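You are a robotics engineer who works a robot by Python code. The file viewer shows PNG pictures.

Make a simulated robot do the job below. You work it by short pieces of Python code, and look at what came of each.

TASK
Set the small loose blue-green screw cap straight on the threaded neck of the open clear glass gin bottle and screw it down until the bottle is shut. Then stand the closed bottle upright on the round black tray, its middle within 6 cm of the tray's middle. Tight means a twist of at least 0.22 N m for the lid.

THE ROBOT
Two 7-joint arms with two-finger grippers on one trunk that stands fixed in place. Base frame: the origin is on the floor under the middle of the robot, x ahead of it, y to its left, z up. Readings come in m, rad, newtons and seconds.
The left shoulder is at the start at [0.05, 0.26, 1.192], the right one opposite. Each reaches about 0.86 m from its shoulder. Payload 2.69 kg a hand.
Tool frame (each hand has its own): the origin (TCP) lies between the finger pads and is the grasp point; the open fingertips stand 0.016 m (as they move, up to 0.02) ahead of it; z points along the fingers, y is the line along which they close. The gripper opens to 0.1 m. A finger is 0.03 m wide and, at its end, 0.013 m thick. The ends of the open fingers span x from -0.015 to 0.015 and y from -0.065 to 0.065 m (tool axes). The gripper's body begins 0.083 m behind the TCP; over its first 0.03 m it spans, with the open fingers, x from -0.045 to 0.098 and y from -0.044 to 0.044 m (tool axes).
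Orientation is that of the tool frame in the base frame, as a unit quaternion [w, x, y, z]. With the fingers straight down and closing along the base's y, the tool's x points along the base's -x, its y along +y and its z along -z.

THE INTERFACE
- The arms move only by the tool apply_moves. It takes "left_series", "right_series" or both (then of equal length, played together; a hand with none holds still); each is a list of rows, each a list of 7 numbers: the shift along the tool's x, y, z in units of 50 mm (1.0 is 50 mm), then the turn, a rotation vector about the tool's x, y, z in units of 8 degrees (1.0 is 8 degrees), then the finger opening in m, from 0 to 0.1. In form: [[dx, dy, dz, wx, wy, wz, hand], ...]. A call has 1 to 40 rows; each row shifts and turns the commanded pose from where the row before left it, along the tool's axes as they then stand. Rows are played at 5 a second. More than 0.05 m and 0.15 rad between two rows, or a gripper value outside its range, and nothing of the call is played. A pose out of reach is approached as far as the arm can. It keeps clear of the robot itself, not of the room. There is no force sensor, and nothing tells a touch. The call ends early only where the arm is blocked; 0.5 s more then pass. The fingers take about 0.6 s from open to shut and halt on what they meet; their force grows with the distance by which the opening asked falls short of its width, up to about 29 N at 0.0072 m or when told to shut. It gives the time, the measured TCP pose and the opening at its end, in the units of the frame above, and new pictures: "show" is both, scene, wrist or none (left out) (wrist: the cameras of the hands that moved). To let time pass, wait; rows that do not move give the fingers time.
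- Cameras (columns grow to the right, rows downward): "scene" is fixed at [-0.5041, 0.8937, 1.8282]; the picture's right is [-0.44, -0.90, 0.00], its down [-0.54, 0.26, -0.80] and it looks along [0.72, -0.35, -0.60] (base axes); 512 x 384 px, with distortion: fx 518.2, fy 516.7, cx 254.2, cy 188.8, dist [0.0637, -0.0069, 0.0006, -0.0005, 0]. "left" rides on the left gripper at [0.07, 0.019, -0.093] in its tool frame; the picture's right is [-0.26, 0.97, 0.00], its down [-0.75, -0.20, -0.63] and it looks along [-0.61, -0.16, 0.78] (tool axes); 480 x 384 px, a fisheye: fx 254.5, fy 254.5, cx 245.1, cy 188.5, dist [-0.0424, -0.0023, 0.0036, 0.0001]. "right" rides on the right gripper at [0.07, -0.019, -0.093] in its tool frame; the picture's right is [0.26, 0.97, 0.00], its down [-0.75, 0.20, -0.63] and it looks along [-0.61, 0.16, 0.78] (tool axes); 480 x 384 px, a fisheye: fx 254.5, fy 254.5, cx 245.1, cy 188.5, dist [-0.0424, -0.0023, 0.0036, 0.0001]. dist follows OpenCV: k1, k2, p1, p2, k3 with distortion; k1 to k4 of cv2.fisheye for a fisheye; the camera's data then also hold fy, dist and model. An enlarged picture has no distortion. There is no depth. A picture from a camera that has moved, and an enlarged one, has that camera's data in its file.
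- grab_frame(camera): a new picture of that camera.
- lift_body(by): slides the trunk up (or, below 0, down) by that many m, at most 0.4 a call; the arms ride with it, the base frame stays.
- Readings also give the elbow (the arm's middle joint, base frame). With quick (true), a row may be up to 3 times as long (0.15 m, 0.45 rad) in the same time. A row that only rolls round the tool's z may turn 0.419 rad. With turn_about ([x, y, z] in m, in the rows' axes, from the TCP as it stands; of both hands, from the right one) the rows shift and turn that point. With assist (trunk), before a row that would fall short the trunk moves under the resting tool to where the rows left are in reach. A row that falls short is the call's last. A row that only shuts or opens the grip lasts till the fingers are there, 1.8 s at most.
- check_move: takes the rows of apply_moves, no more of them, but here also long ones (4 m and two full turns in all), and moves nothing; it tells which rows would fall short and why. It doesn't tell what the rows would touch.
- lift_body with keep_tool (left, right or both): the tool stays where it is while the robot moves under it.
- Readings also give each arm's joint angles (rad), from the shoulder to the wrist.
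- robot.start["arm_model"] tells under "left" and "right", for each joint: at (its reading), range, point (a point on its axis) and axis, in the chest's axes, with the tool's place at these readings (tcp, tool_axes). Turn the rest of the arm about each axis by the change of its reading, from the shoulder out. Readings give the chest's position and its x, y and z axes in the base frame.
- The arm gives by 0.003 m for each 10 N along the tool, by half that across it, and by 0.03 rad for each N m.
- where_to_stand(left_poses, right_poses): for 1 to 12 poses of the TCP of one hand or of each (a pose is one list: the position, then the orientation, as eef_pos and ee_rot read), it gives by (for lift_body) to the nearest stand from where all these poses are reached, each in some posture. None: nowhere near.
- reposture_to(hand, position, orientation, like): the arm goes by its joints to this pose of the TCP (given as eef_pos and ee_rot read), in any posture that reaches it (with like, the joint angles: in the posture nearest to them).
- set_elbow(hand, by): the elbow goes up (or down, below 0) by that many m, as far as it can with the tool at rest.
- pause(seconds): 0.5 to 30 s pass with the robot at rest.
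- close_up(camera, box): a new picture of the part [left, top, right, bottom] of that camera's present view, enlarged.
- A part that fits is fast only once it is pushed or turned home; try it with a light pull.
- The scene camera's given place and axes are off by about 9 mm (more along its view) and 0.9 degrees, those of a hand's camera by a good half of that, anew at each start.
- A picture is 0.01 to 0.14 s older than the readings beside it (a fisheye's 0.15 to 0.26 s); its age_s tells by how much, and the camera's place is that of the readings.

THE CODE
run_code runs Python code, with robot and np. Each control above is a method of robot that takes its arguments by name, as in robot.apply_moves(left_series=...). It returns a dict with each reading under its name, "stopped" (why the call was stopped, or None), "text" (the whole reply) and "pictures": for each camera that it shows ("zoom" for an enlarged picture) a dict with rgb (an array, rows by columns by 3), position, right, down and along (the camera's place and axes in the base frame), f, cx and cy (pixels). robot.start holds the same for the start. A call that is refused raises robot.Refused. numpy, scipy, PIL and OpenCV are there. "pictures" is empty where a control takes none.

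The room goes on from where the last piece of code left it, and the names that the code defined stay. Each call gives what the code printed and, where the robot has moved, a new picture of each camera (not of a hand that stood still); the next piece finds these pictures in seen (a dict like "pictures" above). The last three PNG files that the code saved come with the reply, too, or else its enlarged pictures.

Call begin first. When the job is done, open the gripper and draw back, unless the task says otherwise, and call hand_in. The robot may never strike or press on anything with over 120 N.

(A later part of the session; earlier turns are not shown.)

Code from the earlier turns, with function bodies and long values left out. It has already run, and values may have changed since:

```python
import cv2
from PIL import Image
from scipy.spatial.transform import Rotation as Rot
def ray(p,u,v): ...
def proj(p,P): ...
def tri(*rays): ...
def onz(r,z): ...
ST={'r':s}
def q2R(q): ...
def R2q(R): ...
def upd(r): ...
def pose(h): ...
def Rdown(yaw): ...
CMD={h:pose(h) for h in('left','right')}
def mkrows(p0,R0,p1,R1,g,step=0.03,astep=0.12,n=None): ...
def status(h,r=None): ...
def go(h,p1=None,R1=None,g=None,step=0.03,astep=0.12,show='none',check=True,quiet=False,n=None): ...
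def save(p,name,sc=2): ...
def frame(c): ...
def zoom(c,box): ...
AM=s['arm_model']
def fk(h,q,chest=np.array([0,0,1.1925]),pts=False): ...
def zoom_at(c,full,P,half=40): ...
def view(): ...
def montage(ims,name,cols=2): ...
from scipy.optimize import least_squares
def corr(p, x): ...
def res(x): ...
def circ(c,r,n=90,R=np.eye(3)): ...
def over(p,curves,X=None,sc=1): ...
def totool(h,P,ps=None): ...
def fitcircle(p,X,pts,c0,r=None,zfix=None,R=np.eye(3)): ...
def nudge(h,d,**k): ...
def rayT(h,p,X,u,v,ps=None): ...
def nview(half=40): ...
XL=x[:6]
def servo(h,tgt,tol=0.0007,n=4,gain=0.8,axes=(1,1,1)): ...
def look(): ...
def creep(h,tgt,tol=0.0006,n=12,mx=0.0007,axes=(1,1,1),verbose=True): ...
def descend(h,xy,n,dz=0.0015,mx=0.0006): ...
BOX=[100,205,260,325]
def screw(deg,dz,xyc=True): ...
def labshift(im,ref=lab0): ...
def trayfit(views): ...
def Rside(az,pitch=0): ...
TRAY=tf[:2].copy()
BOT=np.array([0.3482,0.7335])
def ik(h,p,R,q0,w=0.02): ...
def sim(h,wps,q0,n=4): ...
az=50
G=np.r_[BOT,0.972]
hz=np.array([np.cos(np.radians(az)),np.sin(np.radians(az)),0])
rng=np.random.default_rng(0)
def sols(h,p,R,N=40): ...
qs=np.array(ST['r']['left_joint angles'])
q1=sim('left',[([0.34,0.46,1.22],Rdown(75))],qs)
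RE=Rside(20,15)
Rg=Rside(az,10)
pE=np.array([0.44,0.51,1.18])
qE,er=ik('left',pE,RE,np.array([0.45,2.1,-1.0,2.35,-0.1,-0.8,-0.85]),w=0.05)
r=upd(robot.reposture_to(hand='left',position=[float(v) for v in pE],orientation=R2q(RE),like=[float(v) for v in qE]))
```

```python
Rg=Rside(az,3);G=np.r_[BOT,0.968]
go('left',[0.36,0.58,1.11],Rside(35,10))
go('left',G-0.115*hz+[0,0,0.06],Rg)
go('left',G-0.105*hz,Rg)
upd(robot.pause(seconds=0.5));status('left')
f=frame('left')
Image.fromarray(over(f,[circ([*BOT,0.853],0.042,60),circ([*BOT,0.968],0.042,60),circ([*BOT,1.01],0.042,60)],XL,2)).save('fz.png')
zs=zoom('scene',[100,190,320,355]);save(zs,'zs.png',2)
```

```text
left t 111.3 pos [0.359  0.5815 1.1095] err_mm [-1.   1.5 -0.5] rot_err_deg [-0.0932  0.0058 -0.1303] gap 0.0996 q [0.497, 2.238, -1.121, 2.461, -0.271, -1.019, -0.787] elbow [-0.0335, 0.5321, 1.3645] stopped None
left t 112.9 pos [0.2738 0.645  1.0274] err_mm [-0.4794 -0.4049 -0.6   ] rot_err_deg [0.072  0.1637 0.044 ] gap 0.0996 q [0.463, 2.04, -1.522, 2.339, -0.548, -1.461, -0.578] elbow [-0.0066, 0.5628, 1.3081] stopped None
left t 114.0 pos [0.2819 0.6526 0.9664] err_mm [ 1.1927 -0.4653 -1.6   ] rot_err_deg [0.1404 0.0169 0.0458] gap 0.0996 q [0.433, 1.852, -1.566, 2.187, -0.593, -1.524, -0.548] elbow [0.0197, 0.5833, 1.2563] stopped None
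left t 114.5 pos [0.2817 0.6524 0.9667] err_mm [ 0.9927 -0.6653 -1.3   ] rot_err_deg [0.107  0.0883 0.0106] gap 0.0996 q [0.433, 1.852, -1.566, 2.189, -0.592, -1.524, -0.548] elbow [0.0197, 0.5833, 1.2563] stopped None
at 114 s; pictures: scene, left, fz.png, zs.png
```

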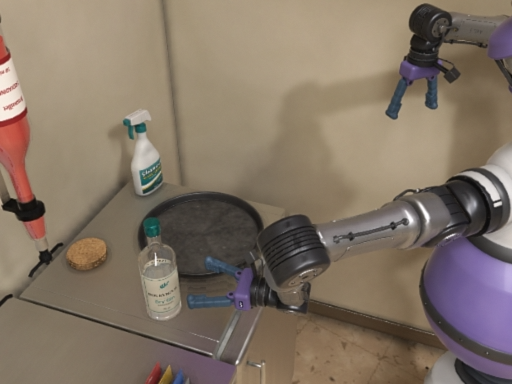

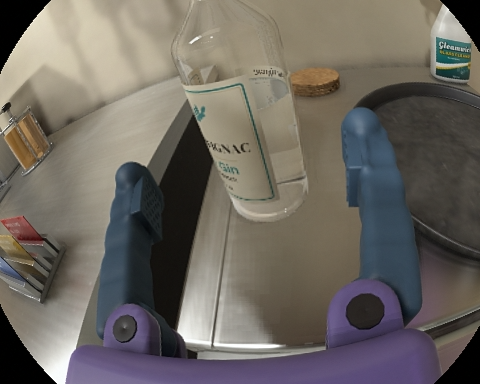

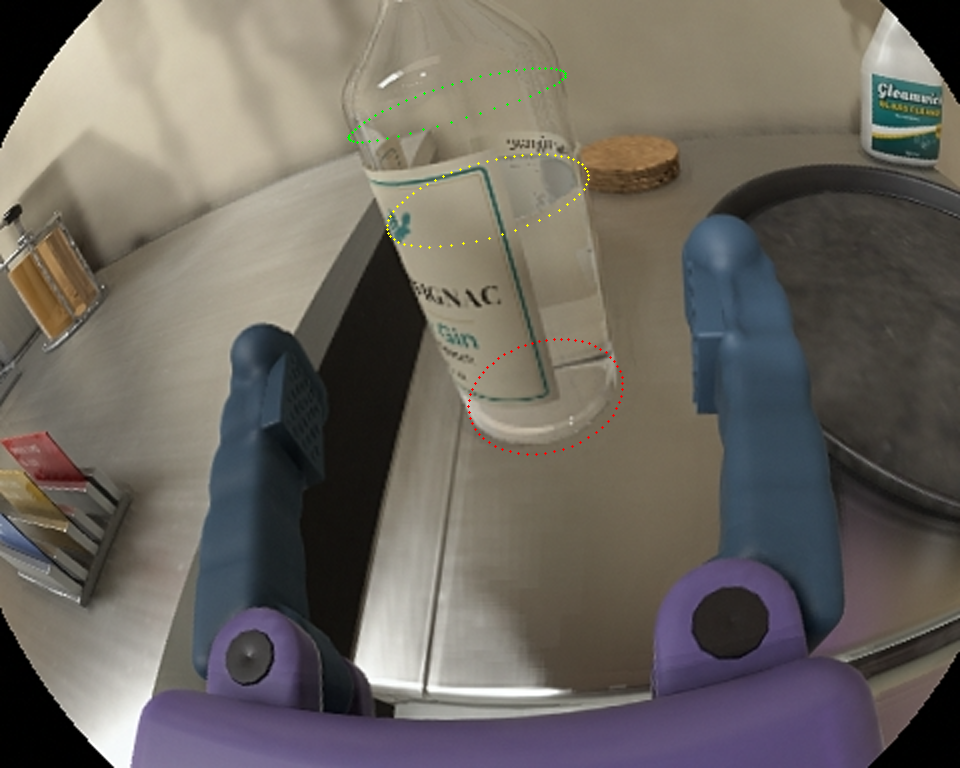

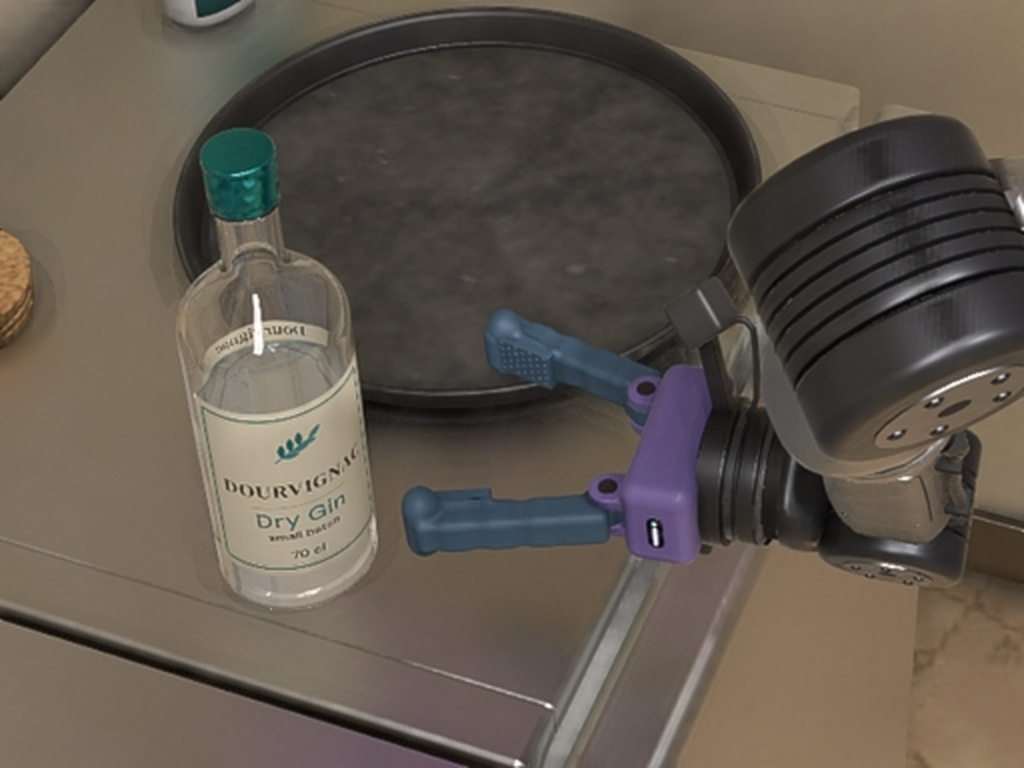

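```python
G2=G+0.004*hz+np.array([-0.0015,0.0008,0.001])
go('left',G2-0.05*hz,step=0.015)
go('left',G2,step=0.01)
upd(robot.pause(seconds=0.5));status('left');print(totool('left',G))
f=frame('left')
Image.fromarray(over(f,[circ([*BOT,0.853],0.042,60),circ([*BOT,0.968],0.042,60),circ([*BOT,1.01],0.042,60)],XL,2)).save('fz.png')
zs=zoom('scene',[100,205,260,325]);save(zs,'zs.png',2)
```

```text
left t 115.7 pos [0.3185 0.698  0.9681] err_mm [ 1.3682 -1.062  -0.9   ] rot_err_deg [0.1092 0.094  0.2259] gap 0.0996 q [0.464, 1.829, -1.484, 2.026, -0.541, -1.353, -0.559] elbow [0.0251, 0.586, 1.2472] stopped None
left t 117.2 pos [0.3488 0.7368 0.9664] err_mm [-0.4712 -0.5642 -2.6   ] rot_err_deg [0.1404 0.0169 0.0458] gap 0.0996 q [0.483, 1.78, -1.422, 1.862, -0.518, -1.213, -0.569] elbow [0.0294, 0.5868, 1.2362] stopped None
left t 117.7 pos [0.3486 0.7365 0.9667] err_mm [-0.6712 -0.8642 -2.3   ] rot_err_deg [0.1404 0.0169 0.0458] gap 0.0996 q [0.483, 1.78, -1.424, 1.864, -0.518, -1.213, -0.567] elbow [0.0294, 0.5868, 1.2362] stopped None
[ 0.0012  0.0016 -0.0026]
at 118 s; pictures: scene, left, fz.png, zs.png
```

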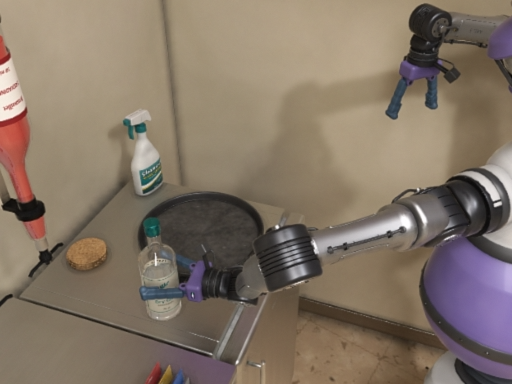

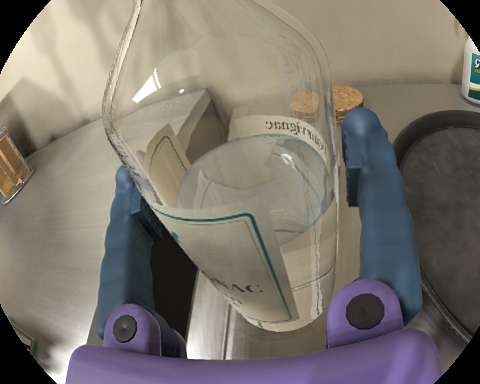

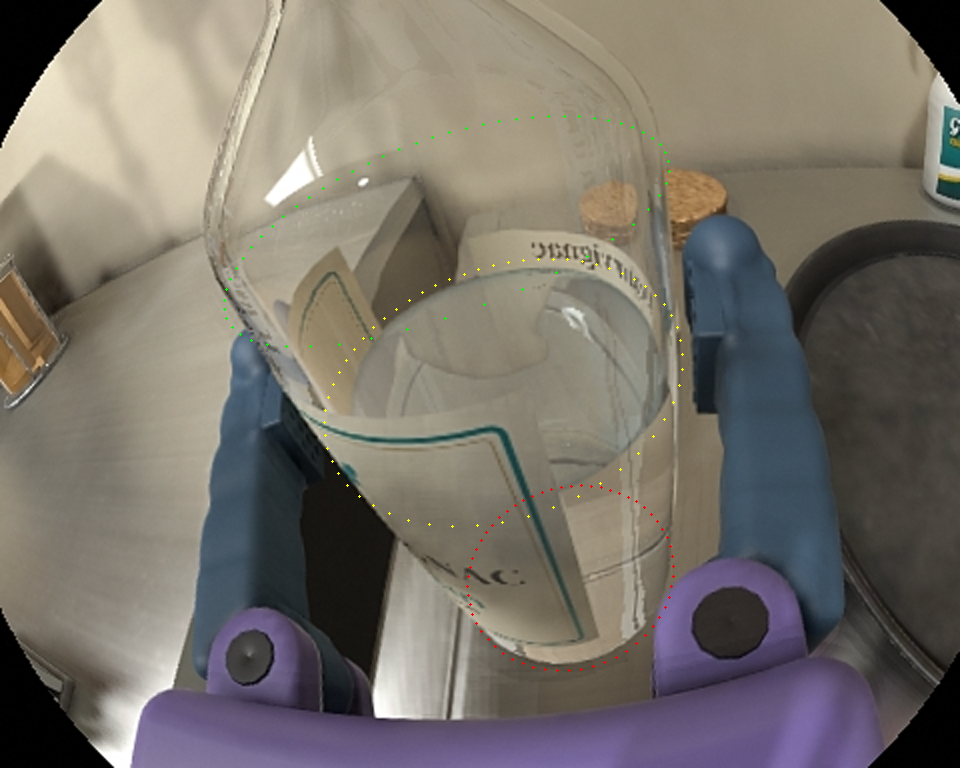

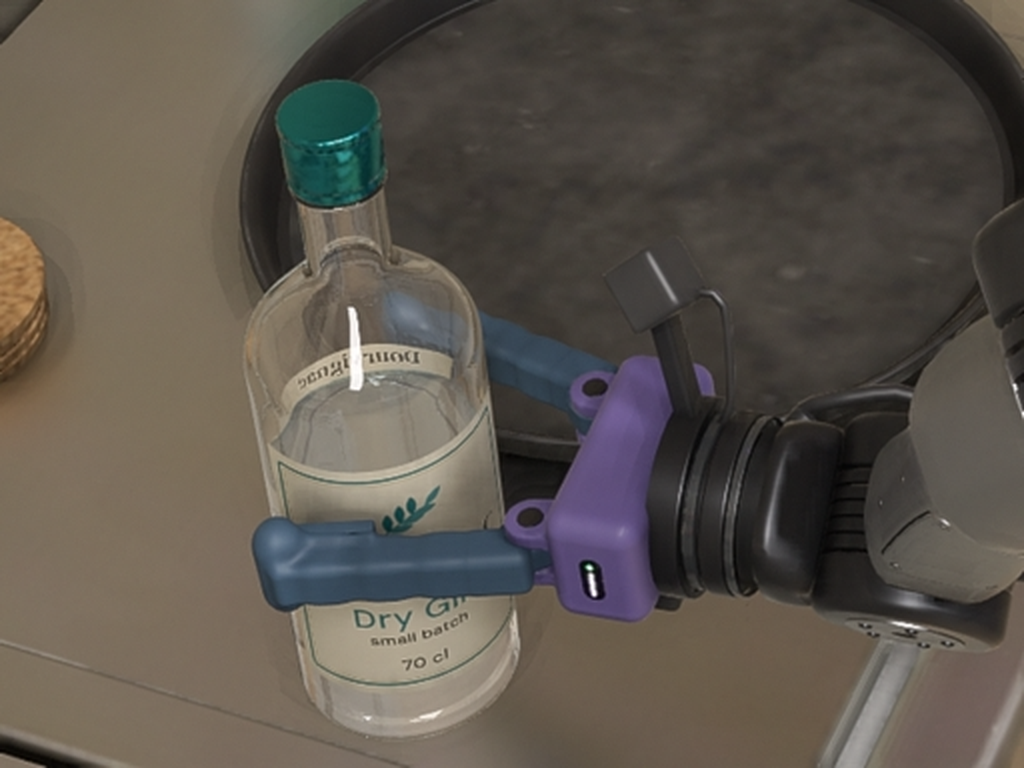

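```python
go('left',g=0.088);go('left',g=0.082);go('left',g=0.0)
upd(robot.pause(seconds=0.5));status('left')
psG=pose('left');g0=zoom('left',[120,140,340,340]);s0=zoom('scene',BOX)
nudge('left',[0,0,0.018],step=0.004)
upd(robot.pause(seconds=0.5));status('left');g1=zoom('left',[120,140,340,340])
upd(robot.pause(seconds=4));status('left');g2=zoom('left',[120,140,340,340]);s1=zoom('scene',BOX)
def tshift(a,b,box,m=25):
    g=lambda a:cv2.cvtColor(a['rgb'],cv2.COLOR_RGB2GRAY).astype(np.float32)
    l,t,r_,bt=box;T=g(a)[t:bt,l:r_];rr=cv2.matchTemplate(g(b)[t-m:bt+m,l-m:r_+m],T,cv2.TM_CCOEFF_NORMED)
    _,mv,_,ml=cv2.minMaxLoc(rr);return ml[0]-m,ml[1]-m,round(mv,2)
print(g0['rgb'].shape,tshift(g0,g1,(220,130,320,220)),tshift(g1,g2,(220,130,320,220)))
montage([g0,g2,s0,s1],'m1.png')
```

```text
left t 118.3 pos [0.3486 0.7364 0.9667] err_mm [-0.6712 -0.9642 -2.3   ] rot_err_deg [0.0005 0.1303 0.1193] gap 0.0876 q [0.483, 1.78, -1.424, 1.864, -0.518, -1.213, -0.567] elbow [0.0294, 0.5868, 1.2362] stopped None
left t 119.0 pos [0.3496 0.736  0.968 ] err_mm [ 0.3288 -1.3642 -1.    ] rot_err_deg [0.1807 0.1274 0.1507] gap 0.0841 q [0.483, 1.78, -1.422, 1.864, -0.52, -1.215, -0.571] elbow [0.0294, 0.5868, 1.2362] stopped None
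left t 119.6 pos [0.3494 0.7361 0.968 ] err_mm [ 0.1288 -1.2642 -1.    ] rot_err_deg [ 0.212   0.0502 -0.0296] gap 0.0841 q [0.483, 1.78, -1.424, 1.864, -0.52, -1.215, -0.567] elbow [0.0294, 0.5868, 1.2362] stopped None
left t 120.1 pos [0.3494 0.7361 0.968 ] err_mm [ 0.1288 -1.2642 -1.    ] rot_err_deg [0.1404 0.0169 0.0458] gap 0.0841 q [0.483, 1.78, -1.424, 1.864, -0.52, -1.215, -0.567] elbow [0.0294, 0.5868, 1.2362] stopped None
left t 122.0 pos [0.3486 0.737  0.9847] err_mm [-0.6712 -0.3642 -2.3   ] rot_err_deg [0.2157 0.052  0.1172] gap 0.0841 q [0.492, 1.829, -1.403, 1.904, -0.499, -1.196, -0.588] elbow [0.0207, 0.584, 1.2516] stopped None
left t 122.5 pos [0.3479 0.7363 0.9859] err_mm [-1.3712 -1.0642 -1.1   ] rot_err_deg [ 0.212   0.0502 -0.0296] gap 0.0841 q [0.492, 1.829, -1.403, 1.906, -0.499, -1.196, -0.588] elbow [0.0207, 0.584, 1.2516] stopped None
left t 126.5 pos [0.3479 0.7363 0.9859] err_mm [-1.3712 -1.0642 -1.1   ] rot_err_deg [ 0.1435  0.1971 -0.0314] gap 0.0841 q [0.492, 1.829, -1.403, 1.906, -0.499, -1.196, -0.588] elbow [0.0207, 0.584, 1.2516] stopped None
(480, 480, 3) (0, 0, 0.98) (0, 0, 1.0)
at 127 s; pictures: scene, left, m1.png
```

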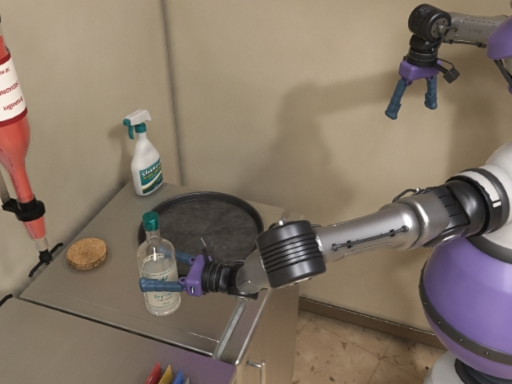

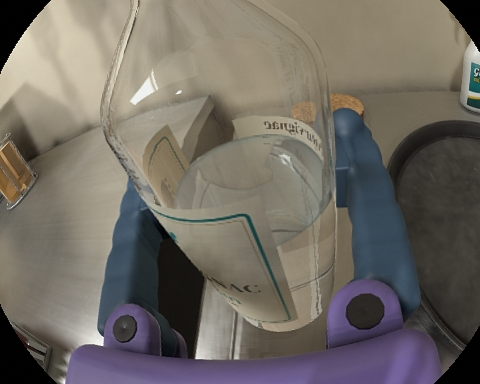

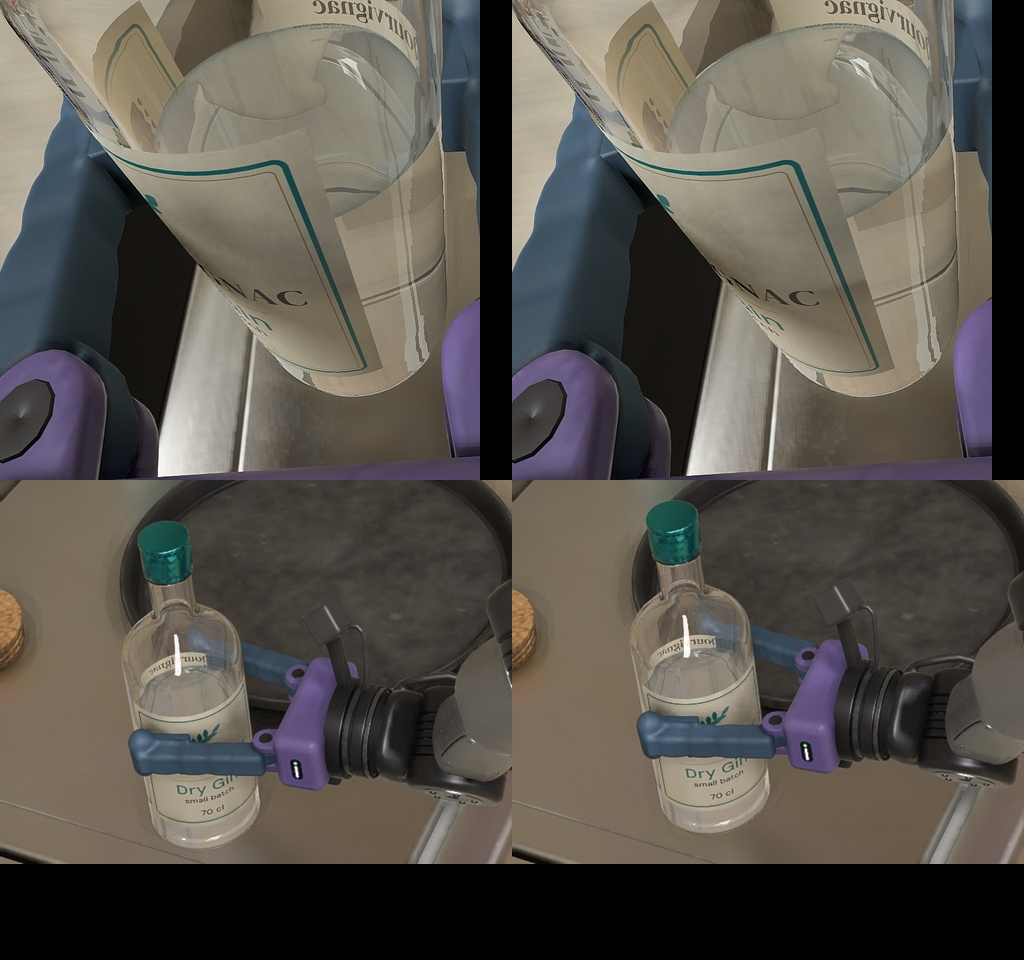

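```python
CAPL=totool('left',[BOT[0],BOT[1],1.1235],psG);AXL=psG[1].T@np.array([0,0,1.]);print(CAPL,AXL)
go('right',[0.39,0.07,1.26])
nudge('left',[0,0,0.05],step=0.01)
go('left',[0.47,0.52,1.04],Rside(15,3),step=0.015,astep=0.05)
go('left',[0.46,0.28,1.03],Rside(-15,3),step=0.015,astep=0.05)
upd(robot.pause(seconds=0.5))
g3=zoom('left',[120,140,340,340]);print(tshift(g0,g3,(220,130,320,220)))
```

```text
[ 0.1552  0.0005 -0.0106] [ 0.9987 -0.0018 -0.0506]
right t 128.0 pos [0.3891 0.0712 1.2595] err_mm [-0.9  1.2 -0.5] rot_err_deg [0. 0. 0.] gap 0.1 q [2.155, -0.026, -1.447, 1.279, -1.026, 1.817, -1.73] elbow [0.3195, -0.2319, 1.3761] stopped None
left t 129.4 pos [0.3491 0.7369 1.036 ] err_mm [-0.1712 -0.4642 -1.    ] rot_err_deg [0.072  0.1637 0.044 ] gap 0.0841 q [0.55, 1.948, -1.361, 1.984, -0.431, -1.119, -0.656] elbow [-0.0005, 0.5765, 1.2834] stopped None
left t 133.3 pos [0.4693 0.5188 1.04  ] err_mm [-0.7 -1.2  0. ] rot_err_deg [-0.1127  0.0903 -0.2048] gap 0.0841 q [0.541, 1.754, -1.157, 2.194, -0.674, -0.922, -0.866] elbow [0.0335, 0.5871, 1.2318] stopped None
left t 137.8 pos [0.459  0.2778 1.0292] err_mm [-1.  -2.2 -0.8] rot_err_deg [0.0514 0.2618 0.1272] gap 0.0841 q [0.508, 1.421, -1.112, 2.414, -0.754, -0.796, -1.236] elbow [0.0874, 0.5828, 1.14] stopped None
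(0, 0, 0.67)
at 138 s; pictures: scene, right, left, 306_zoom.png
```

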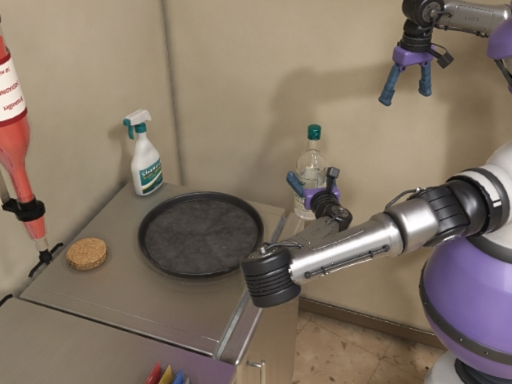

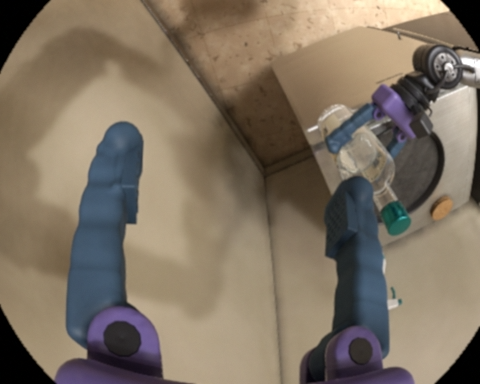

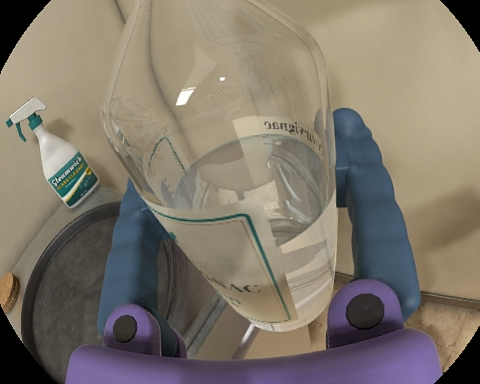

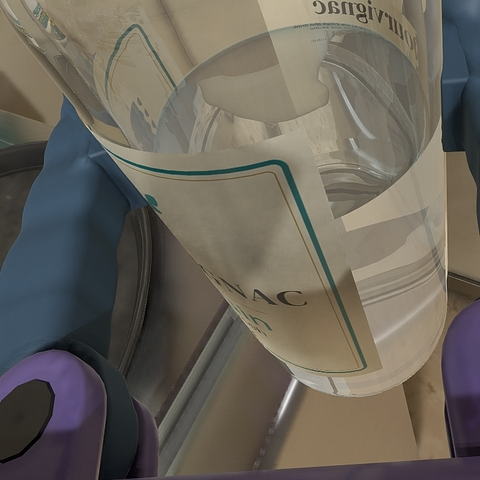

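```python
go('left',[0.44,0.13,1.0],Rside(-30,3),step=0.012,astep=0.05)
upd(robot.pause(seconds=1.0));status('left')
p,R=pose('left');CT=p+R@CAPL;print('cap top',CT,'axis',R@AXL)
go('right',[CT[0],CT[1],CT[2]+0.07],Rdown(0),g=0.07)
RV=[]
def rview():
    upd(robot.pause(seconds=0.7));f=frame('right');p,R=pose('left');ct=p+R@CAPL
    zz=zoom_at('right',f,ct,45);RV.append(dict(z=zz,f=f,ps=pose('right'),ct=ct));return zz
rview()
montage([over(RV[0]['z'],[circ(RV[0]['ct'],0.0165,40)]),RV[0]['f']],'m1.png')
```

```text
left t 141.4 pos [0.4394 0.1286 0.9995] err_mm [-0.6 -1.4 -0.5] rot_err_deg [-0.0388  0.0297  0.081 ] gap 0.0841 q [0.599, 1.038, -1.276, 2.382, -0.703, -0.764, -1.552] elbow [0.1593, 0.5348, 1.0393] stopped None
left t 142.4 pos [0.4393 0.1287 0.9998] err_mm [-0.7 -1.3 -0.2] rot_err_deg [-0.0214  0.1111 -0.0959] gap 0.0841 q [0.599, 1.038, -1.274, 2.382, -0.703, -0.763, -1.552] elbow [0.158, 0.5347, 1.0397] stopped None
cap top [0.4372 0.1296 1.1553] axis [0.0043 0.0011 1.    ]
right t 143.4 pos [0.4378 0.1292 1.2252] err_mm [ 0.5978 -0.4055 -0.1096] rot_err_deg [-0.1146  0.3438 -0.1146] gap 0.0698 q [2.091, -0.251, -1.508, 0.925, -1.114, 1.81, -1.894] elbow [0.3222, -0.1609, 1.3472] stopped None
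at 144 s; pictures: scene, right, left, m1.png
```

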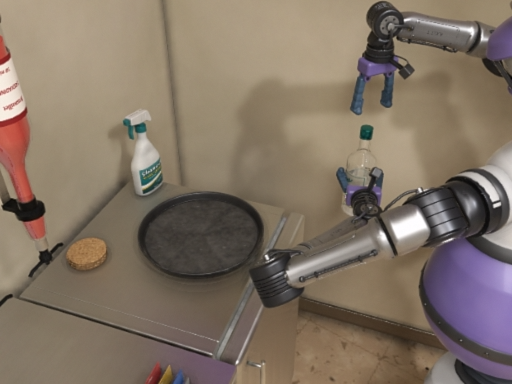

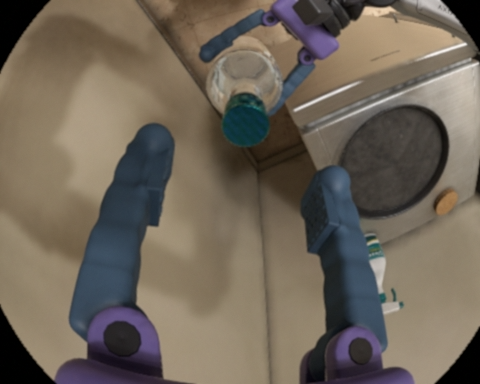

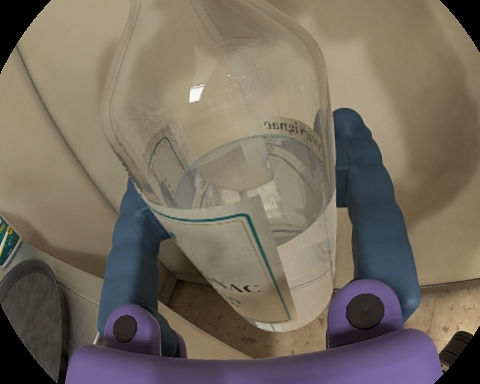

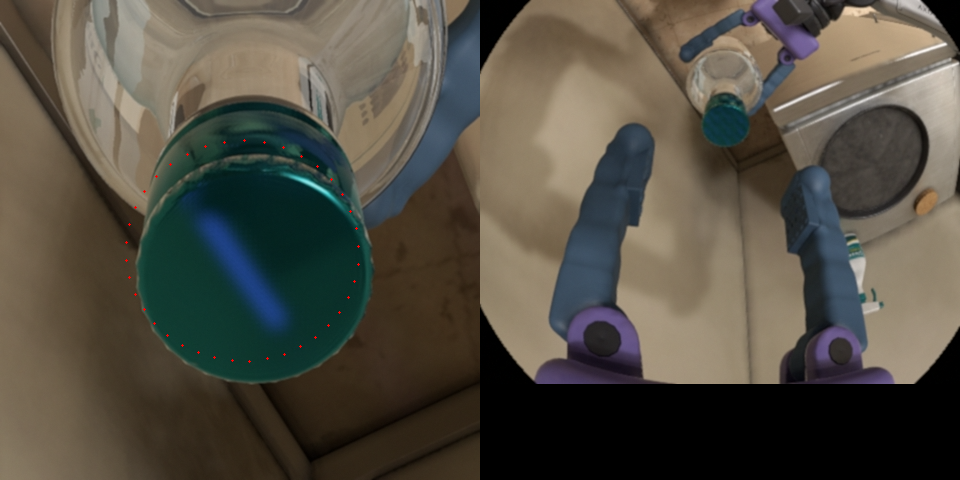

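```python
go('right',R1=Rdown(-90),astep=0.2);rview()
go('right',R1=Rdown(-179),astep=0.2);rview()
go('right',R1=Rdown(-60),astep=0.2,quiet=True)
go('right',CMD['right'][0]+[0,0,-0.04],Rdown(20),astep=0.2);rview()
montage([over(v['z'],[circ(v['ct'],0.0165,40)]) for v in RV],'m1.png')
```

```text
right t 146.2 pos [0.4386 0.1292 1.2248] err_mm [ 1.3978 -0.4055 -0.5096] rot_err_deg [ 0.1621 -0.1621 -0.3242] gap 0.0698 q [2.182, -0.248, -1.672, 0.942, -0.948, 1.714, -0.36] elbow [0.3104, -0.1613, 1.372] stopped None
right t 149.4 pos [0.4389 0.1302 1.225 ] err_mm [ 1.6978  0.5945 -0.3096] rot_err_deg [-0.1136 -0.1156 -0.1979] gap 0.0698 q [2.313, -0.283, -1.908, 0.93, -0.691, 1.623, 1.093] elbow [0.2832, -0.1492, 1.402] stopped None
Traceback (most recent call last):
  File "code38", line 5, in <module>
    go('right',CMD['right'][0]+[0,0,-0.04],Rdown(20),astep=0.2);rview()
    ~~^^^^^^^^^^^^^^^^^^^^^^^^^^^^^^^^^^^^^^^^^^^^^^^^^^^^^^^^^
  File "code4", line 37, in go
    r=upd(robot.apply_moves(**{h+'_series':part},show=show))
          ~~~~~~~~~~~~~~~~~^^^^^^^^^^^^^^^^^^^^^^^^^^^^^^^^
Refused: row 1 steps farther than a row can; nothing moved
at 153 s; pictures: scene, right, 321_zoom.png, 326_zoom.png
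```

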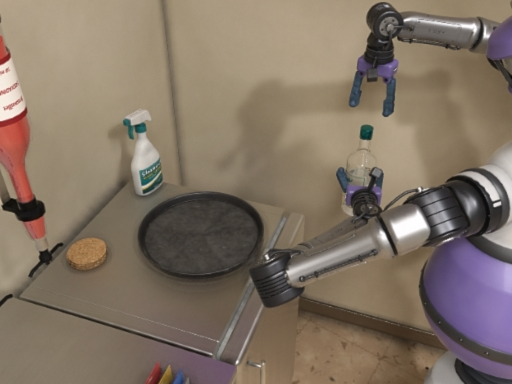

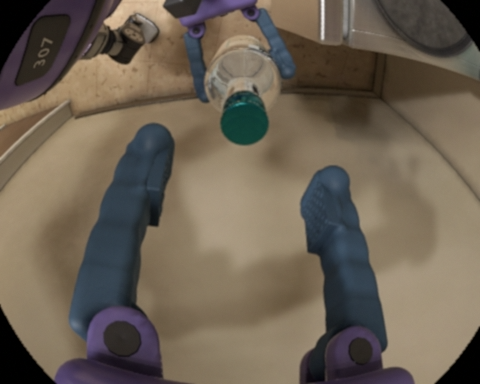

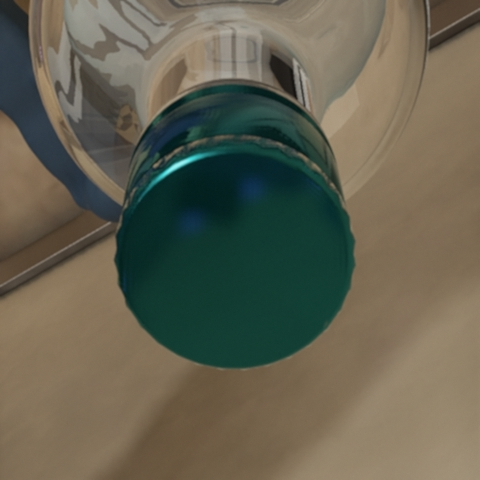

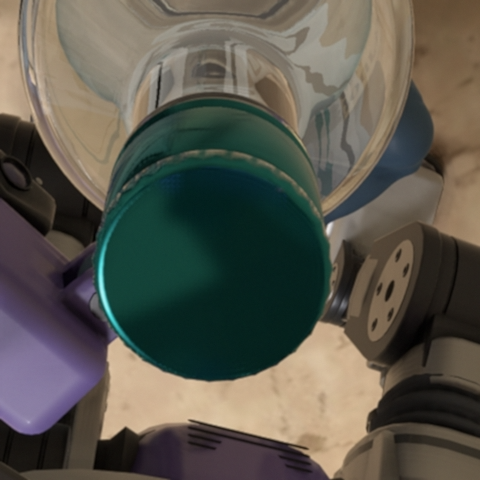

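```python
go('right',CMD['right'][0]+[0,0,-0.04],Rdown(20),astep=0.12);rview()
montage([over(v['z'],[circ(v['ct'],0.0165,40)]) for v in RV],'m1.png')
for v in RV: print(proj(v['z'],v['ct']),v['ct'],v['ps'][0])
```

```text
right t 155.5 pos [0.4382 0.129  1.1866] err_mm [ 0.9978 -0.6055  1.2904] rot_err_deg [ 0.      0.     -0.1898] gap 0.0698 q [2.007, -0.218, -1.51, 1.042, -1.18, 1.747, -2.18] elbow [0.3388, -0.1689, 1.3265] stopped None
[[242.1267 257.1875]] [0.4375 0.1292 1.1551] [0.4376 0.129  1.2257]
[[239.309  258.5196]] [0.4374 0.1289 1.1552] [0.4386 0.1291 1.2248]
[[241.0294 258.7551]] [0.4371 0.1293 1.1552] [0.4388 0.1303 1.2251]
[[239.7831 249.2329]] [0.4371 0.1294 1.1552] [0.4386 0.1294 1.1867]
at 156 s; pictures: scene, right, m1.png
```

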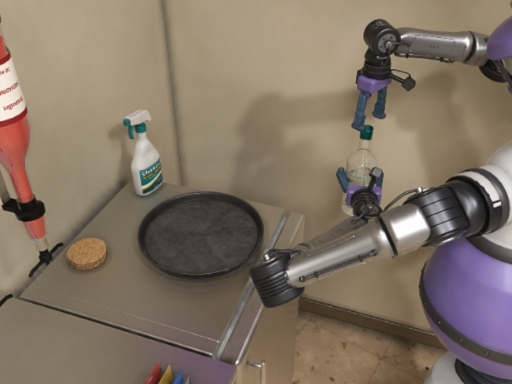

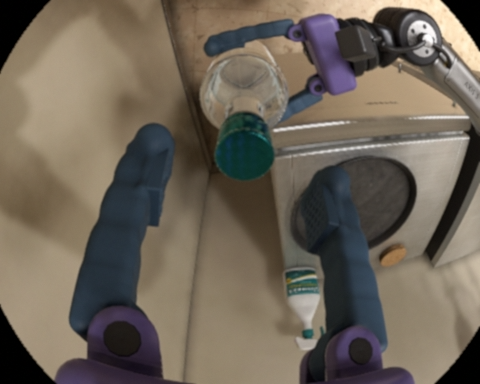

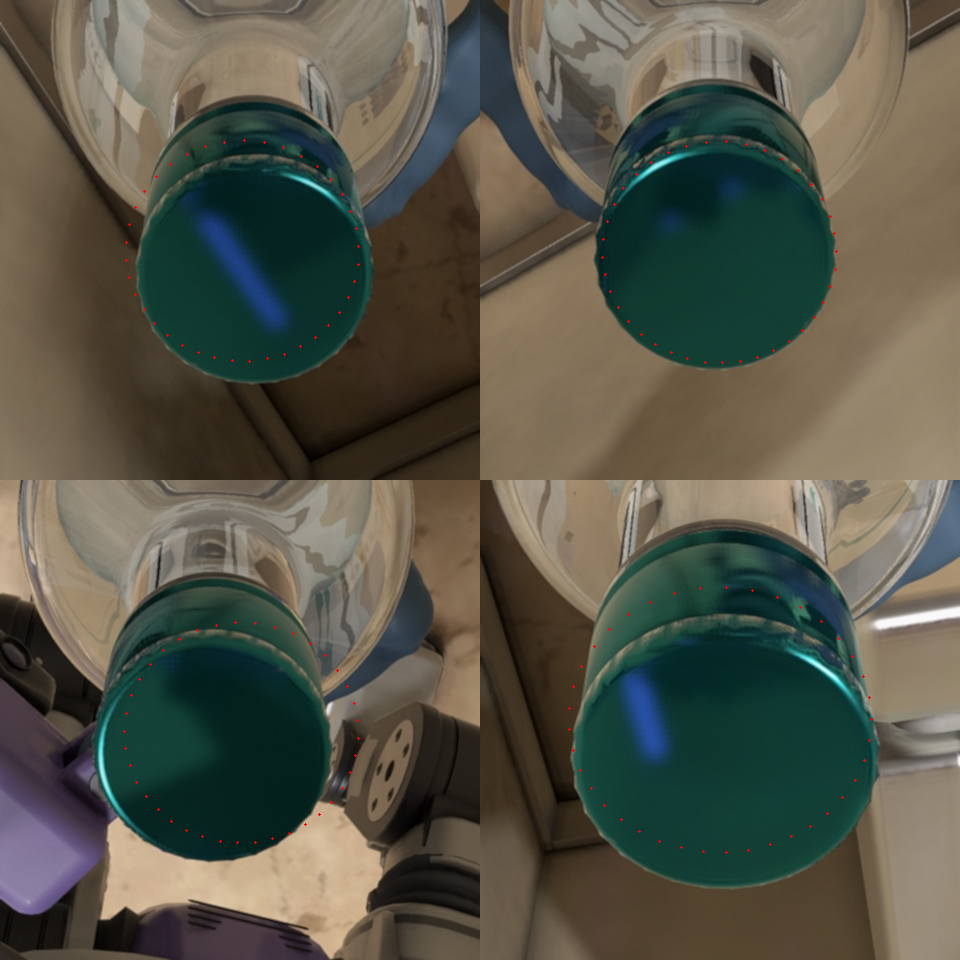

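```python
ro=[(12.5,21),(-5,5),(-28,16),(5.5,34)]
ROBS=[(v['z'],proj(v['z'],v['ct'])[0]+o) for v,o in zip(RV,ro)]
def resR(x):
    r=[]
    for p,uv in ROBS:
        o,d=ray(corr(p,x[:6]),*uv);r+=list(np.cross(x[6:9]-o,d)/0.0006)
    r+=list(x[:3]/0.003)+list(x[3:6]/0.007)+[(x[8]-1.1552)/0.002]
    return np.array(r)
so=least_squares(resR,np.r_[np.zeros(6),CT]);print(so.x,so.fun);XR=so.x[:6];CT2=so.x[6:9]
p,R=pose('right');d=CT2-p;print(d)
nudge('right',[d[0],d[1],d[2]+0.015],step=0.008,g=0.056)
upd(robot.pause(seconds=0.5))
p,R=pose('right');d=CT2+[0,0,-0.002]-p;print(d)
nudge('right',d,step=0.005,g=0.046)
upd(robot.pause(seconds=0.5));status('right');print(totool('right',CT2))
fz=zoom('right',[165,100,325,260]);Image.fromarray(over(fz,[circ(CT2,0.0165,40)],XR,2)).save('fz.png')
SB=[325,95,410,159];zs=zoom('scene',SB);save(zs,'zs.png',2)
```

```text
[ 0.0012 -0.0021 -0.0009  0.0026  0.0003 -0.0004  0.437   0.1318  1.1555] [ 0.4069  0.4706  0.239  -0.7566 -0.4373  0.1082  0.535   0.0087 -0.2423
 -0.3482  0.0094 -0.1727  0.3941 -0.7046 -0.295   0.378   0.0384 -0.0546
  0.1439]
[-0.0016  0.0024 -0.0312]
right t 157.1 pos [0.4359 0.1314 1.1694] err_mm [ 0.2613 -0.6235  0.3027] rot_err_deg [ 0.1129  0.0199 -0.3028] gap 0.0558 q [1.981, -0.216, -1.525, 1.072, -1.194, 1.719, -2.161] elbow [0.3411, -0.1699, 1.3177] stopped None
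[ 0.0013  0.0004 -0.0161]
right t 158.7 pos [0.4381 0.133  1.1515] err_mm [ 1.1247  0.5584 -1.485 ] rot_err_deg [ 0.093   0.1328 -0.3028] gap 0.0458 q [1.957, -0.209, -1.541, 1.096, -1.21, 1.693, -2.152] elbow [0.3457, -0.1708, 1.3093] stopped None
right t 159.2 pos [0.4382 0.1329 1.1516] err_mm [ 1.2247  0.4584 -1.385 ] rot_err_deg [-0.0199  0.1129 -0.3028] gap 0.0458 q [1.957, -0.209, -1.541, 1.096, -1.21, 1.695, -2.152] elbow [0.3423, -0.171, 1.3125] stopped None
[ 0.0015 -0.0006 -0.0039]
at 159 s; pictures: scene, right, fz.png, zs.png
```

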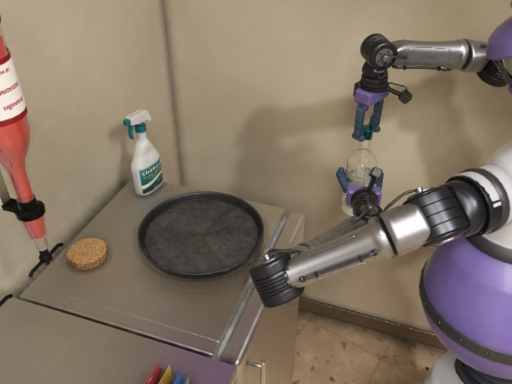

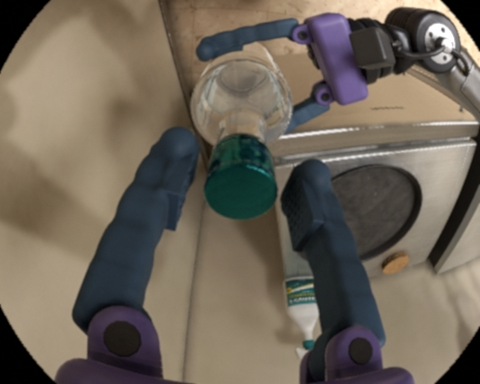

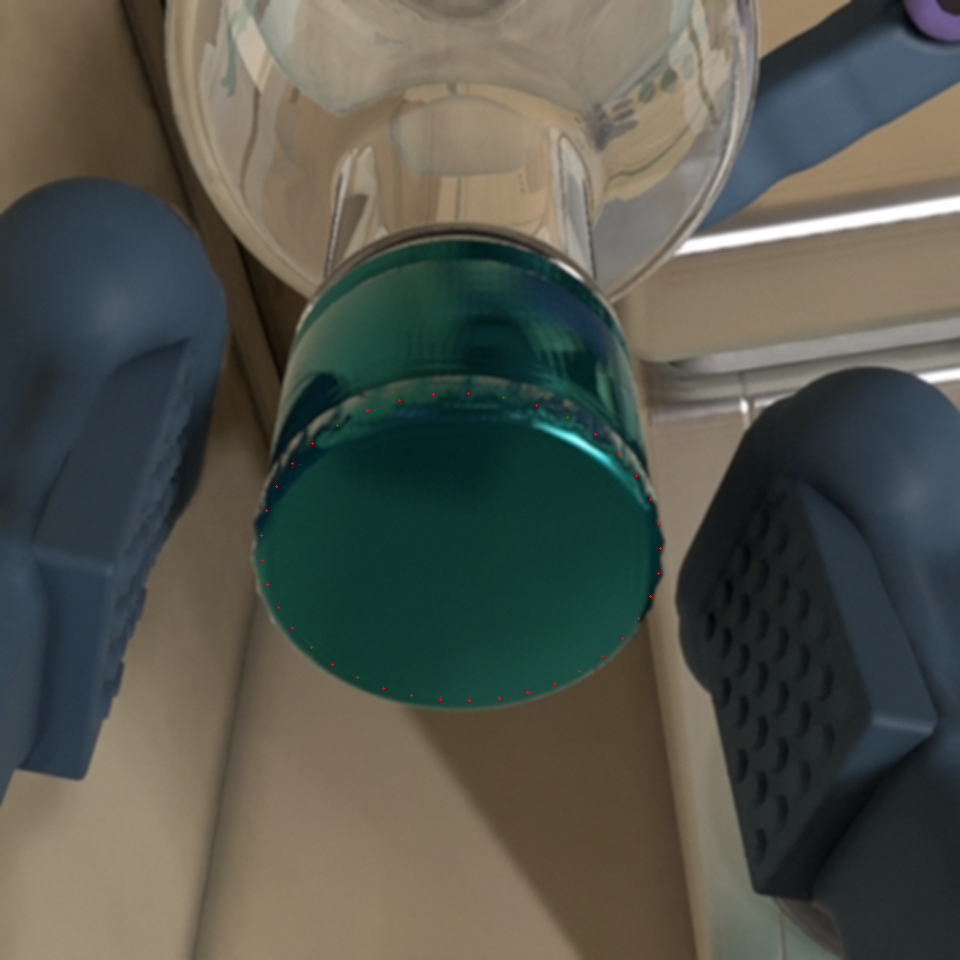

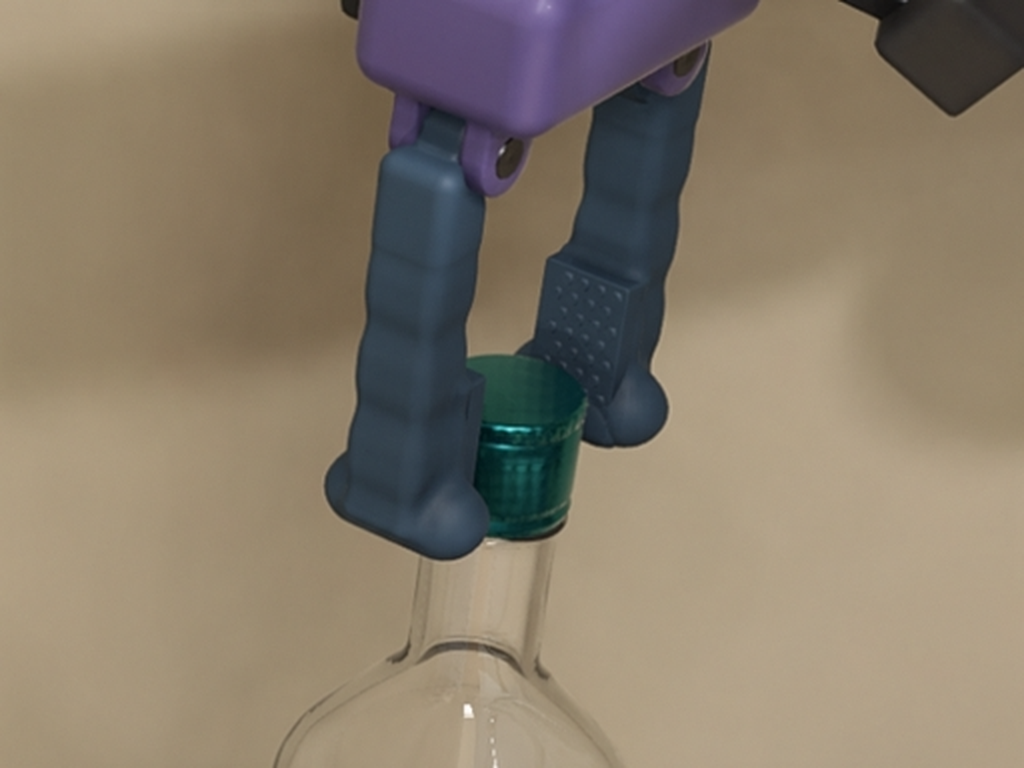

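```python
nudge('right',[-0.0006,-0.0007,0.001],n=1)
go('right',g=0.037);go('right',g=0.0)
upd(robot.pause(seconds=0.5));status('right');status('left')
CB=[195,120,290,225];LB=[200,190,280,260]
c0=zoom('right',CB);l0=zoom('left',LB)
RY=[20.0];LOG=[]
def tighten(deg,dz=0.0):
    RY[0]-=deg
    go('right',CMD['right'][0]+[0,0,-dz],Rdown(RY[0]),astep=0.05,quiet=True,check=False)
    upd(robot.pause(seconds=0.5))
    p,R=pose('right');pl,Rl=pose('left')
    er=np.degrees(Rot.from_matrix(R@CMD['right'][1].T).as_rotvec());el=np.degrees(Rot.from_matrix(Rl@CMD['left'][1].T).as_rotvec())
    c=zoom('right',CB);l=zoom('left',LB);sh=tshift(l0,l,(200,110,360,260),60)
    LOG.append(dict(y=RY[0],c=c,l=l,er=er,el=el))
    print('yaw %.0f'%RY[0],'lagR',np.round(er,2),'L',np.round(el,2),'pR',p,'pL',pl,'gaps',ST['r']['right_finger_gap'],ST['r']['left_finger_gap'],'label',sh)
    return er[2],sh
for i in range(4):
    lag,sh=tighten(6,0.00005)
    if lag>0.8 or abs(sh[0])>6: break
montage([c0,LOG[-1]['c'],l0,LOG[-1]['l']],'m1.png')
```

```text
right t 159.8 pos [0.4374 0.1321 1.154 ] err_mm [1.0247 0.3584 0.015 ] rot_err_deg [-0.0199  0.1129 -0.3028] gap 0.0458 q [1.958, -0.208, -1.539, 1.101, -1.208, 1.695, -2.149] elbow [0.3462, -0.1769, 1.3136] stopped None
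right t 160.4 pos [0.4373 0.132  1.1544] err_mm [0.9247 0.2584 0.415 ] rot_err_deg [-0.0199  0.1129 -0.3028] gap 0.0371 q [1.958, -0.208, -1.538, 1.101, -1.208, 1.696, -2.149] elbow [0.3462, -0.1769, 1.3136] stopped None
right t 161.0 pos [0.437  0.1323 1.1543] err_mm [0.6247 0.5584 0.315 ] rot_err_deg [-0.1328  0.093  -0.3028] gap 0.0341 q [1.958, -0.209, -1.539, 1.1, -1.206, 1.696, -2.149] elbow [0.3435, -0.1725, 1.3105] stopped None
right t 161.5 pos [0.437  0.1324 1.1542] err_mm [0.6247 0.6584 0.215 ] rot_err_deg [-0.1328  0.093  -0.3028] gap 0.0341 q [1.958, -0.209, -1.539, 1.1, -1.206, 1.696, -2.149] elbow [0.3435, -0.1725, 1.3105] stopped None
left t 161.5 pos [0.4395 0.1284 0.9997] err_mm [-0.5 -1.6 -0.3] rot_err_deg [-0.2158 -0.0046  0.0636] gap 0.0841 q [0.593, 1.037, -1.274, 2.379, -0.712, -0.763, -1.545] elbow [0.1587, 0.5302, 1.0424] stopped None
yaw 14 lagR [-0.03  0.23  0.02] L [-0.08  0.21 -0.35] pR [0.438  0.1319 1.154 ] pL [0.4393 0.13   1.0017] gaps 0.0341 0.0841 label (0, 0, 0.99)
yaw 8 lagR [-0.01  0.11  0.26] L [-0.15  0.32 -0.6 ] pR [0.4375 0.1316 1.1536] pL [0.4392 0.1295 1.001 ] gaps 0.0341 0.0841 label (0, 0, 0.99)
yaw 2 lagR [-0.24  0.34  0.64] L [-0.15  0.32 -0.6 ] pR [0.4376 0.1314 1.154 ] pL [0.4387 0.1299 1.0024] gaps 0.0341 0.0841 label (0, 0, 0.99)
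yaw -4 lagR [0.   0.   0.45] L [ 0.12  0.08 -0.61] pR [0.437  0.131  1.1541] pL [0.4385 0.1298 1.0025] gaps 0.0342 0.0841 label (0, 0, 1.0)
at 167 s; pictures: scene, right, m1.png
```

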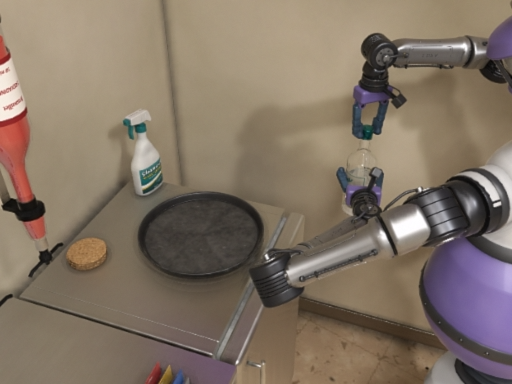

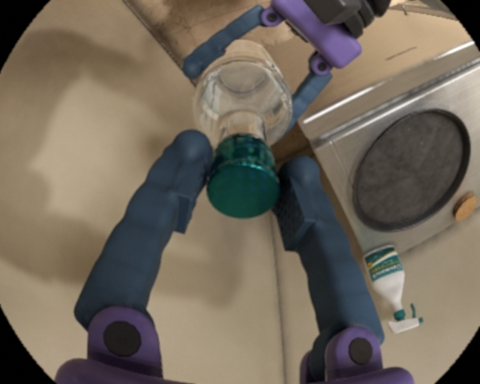

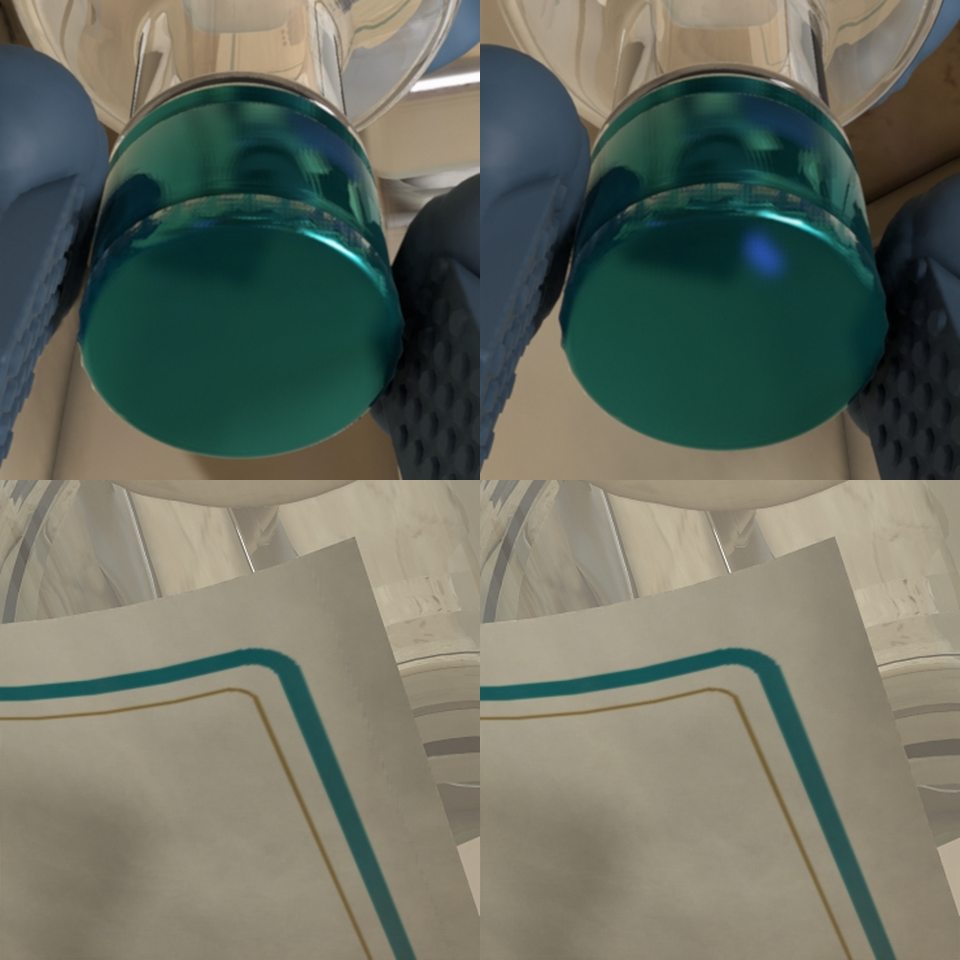

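```python
for i in range(4):
    lag,sh=tighten(5,0.0)
    if lag>1.3 or abs(sh[0])>6: break
ims=[c0]+[L['c'] for L in LOG]
strips=[cv2.resize(np.clip(i['rgb'][165:265,70:410].astype(float)*1.8,0,255).astype(np.uint8),None,fx=1.5,fy=1.5,interpolation=cv2.INTER_CUBIC) for i in ims]
montage(strips,'m1.png',cols=2)
```

```text
yaw -9 lagR [-0.22  0.13  0.62] L [-0.33 -0.06 -0.5 ] pR [0.4377 0.1328 1.1545] pL [0.4384 0.1302 1.0024] gaps 0.0337 0.0841 label (0, 0, 1.0)
yaw -14 lagR [-0.1   0.13  0.79] L [-0.31  0.03 -0.68] pR [0.4379 0.1329 1.1542] pL [0.4383 0.1301 1.002 ] gaps 0.0337 0.0841 label (0, 0, 1.0)
yaw -19 lagR [ 0.09 -0.13  0.7 ] L [-0.04 -0.21 -0.85] pR [0.4365 0.1309 1.154 ] pL [0.4392 0.1304 1.0016] gaps 0.0342 0.0841 label (0, 0, 1.0)
yaw -24 lagR [0.   0.   0.82] L [-0.06  0.04 -0.94] pR [0.437  0.1323 1.1542] pL [0.4382 0.1298 1.0012] gaps 0.0344 0.084 label (-3, -2, 0.99)
at 172 s; pictures: scene, right, m1.png
```

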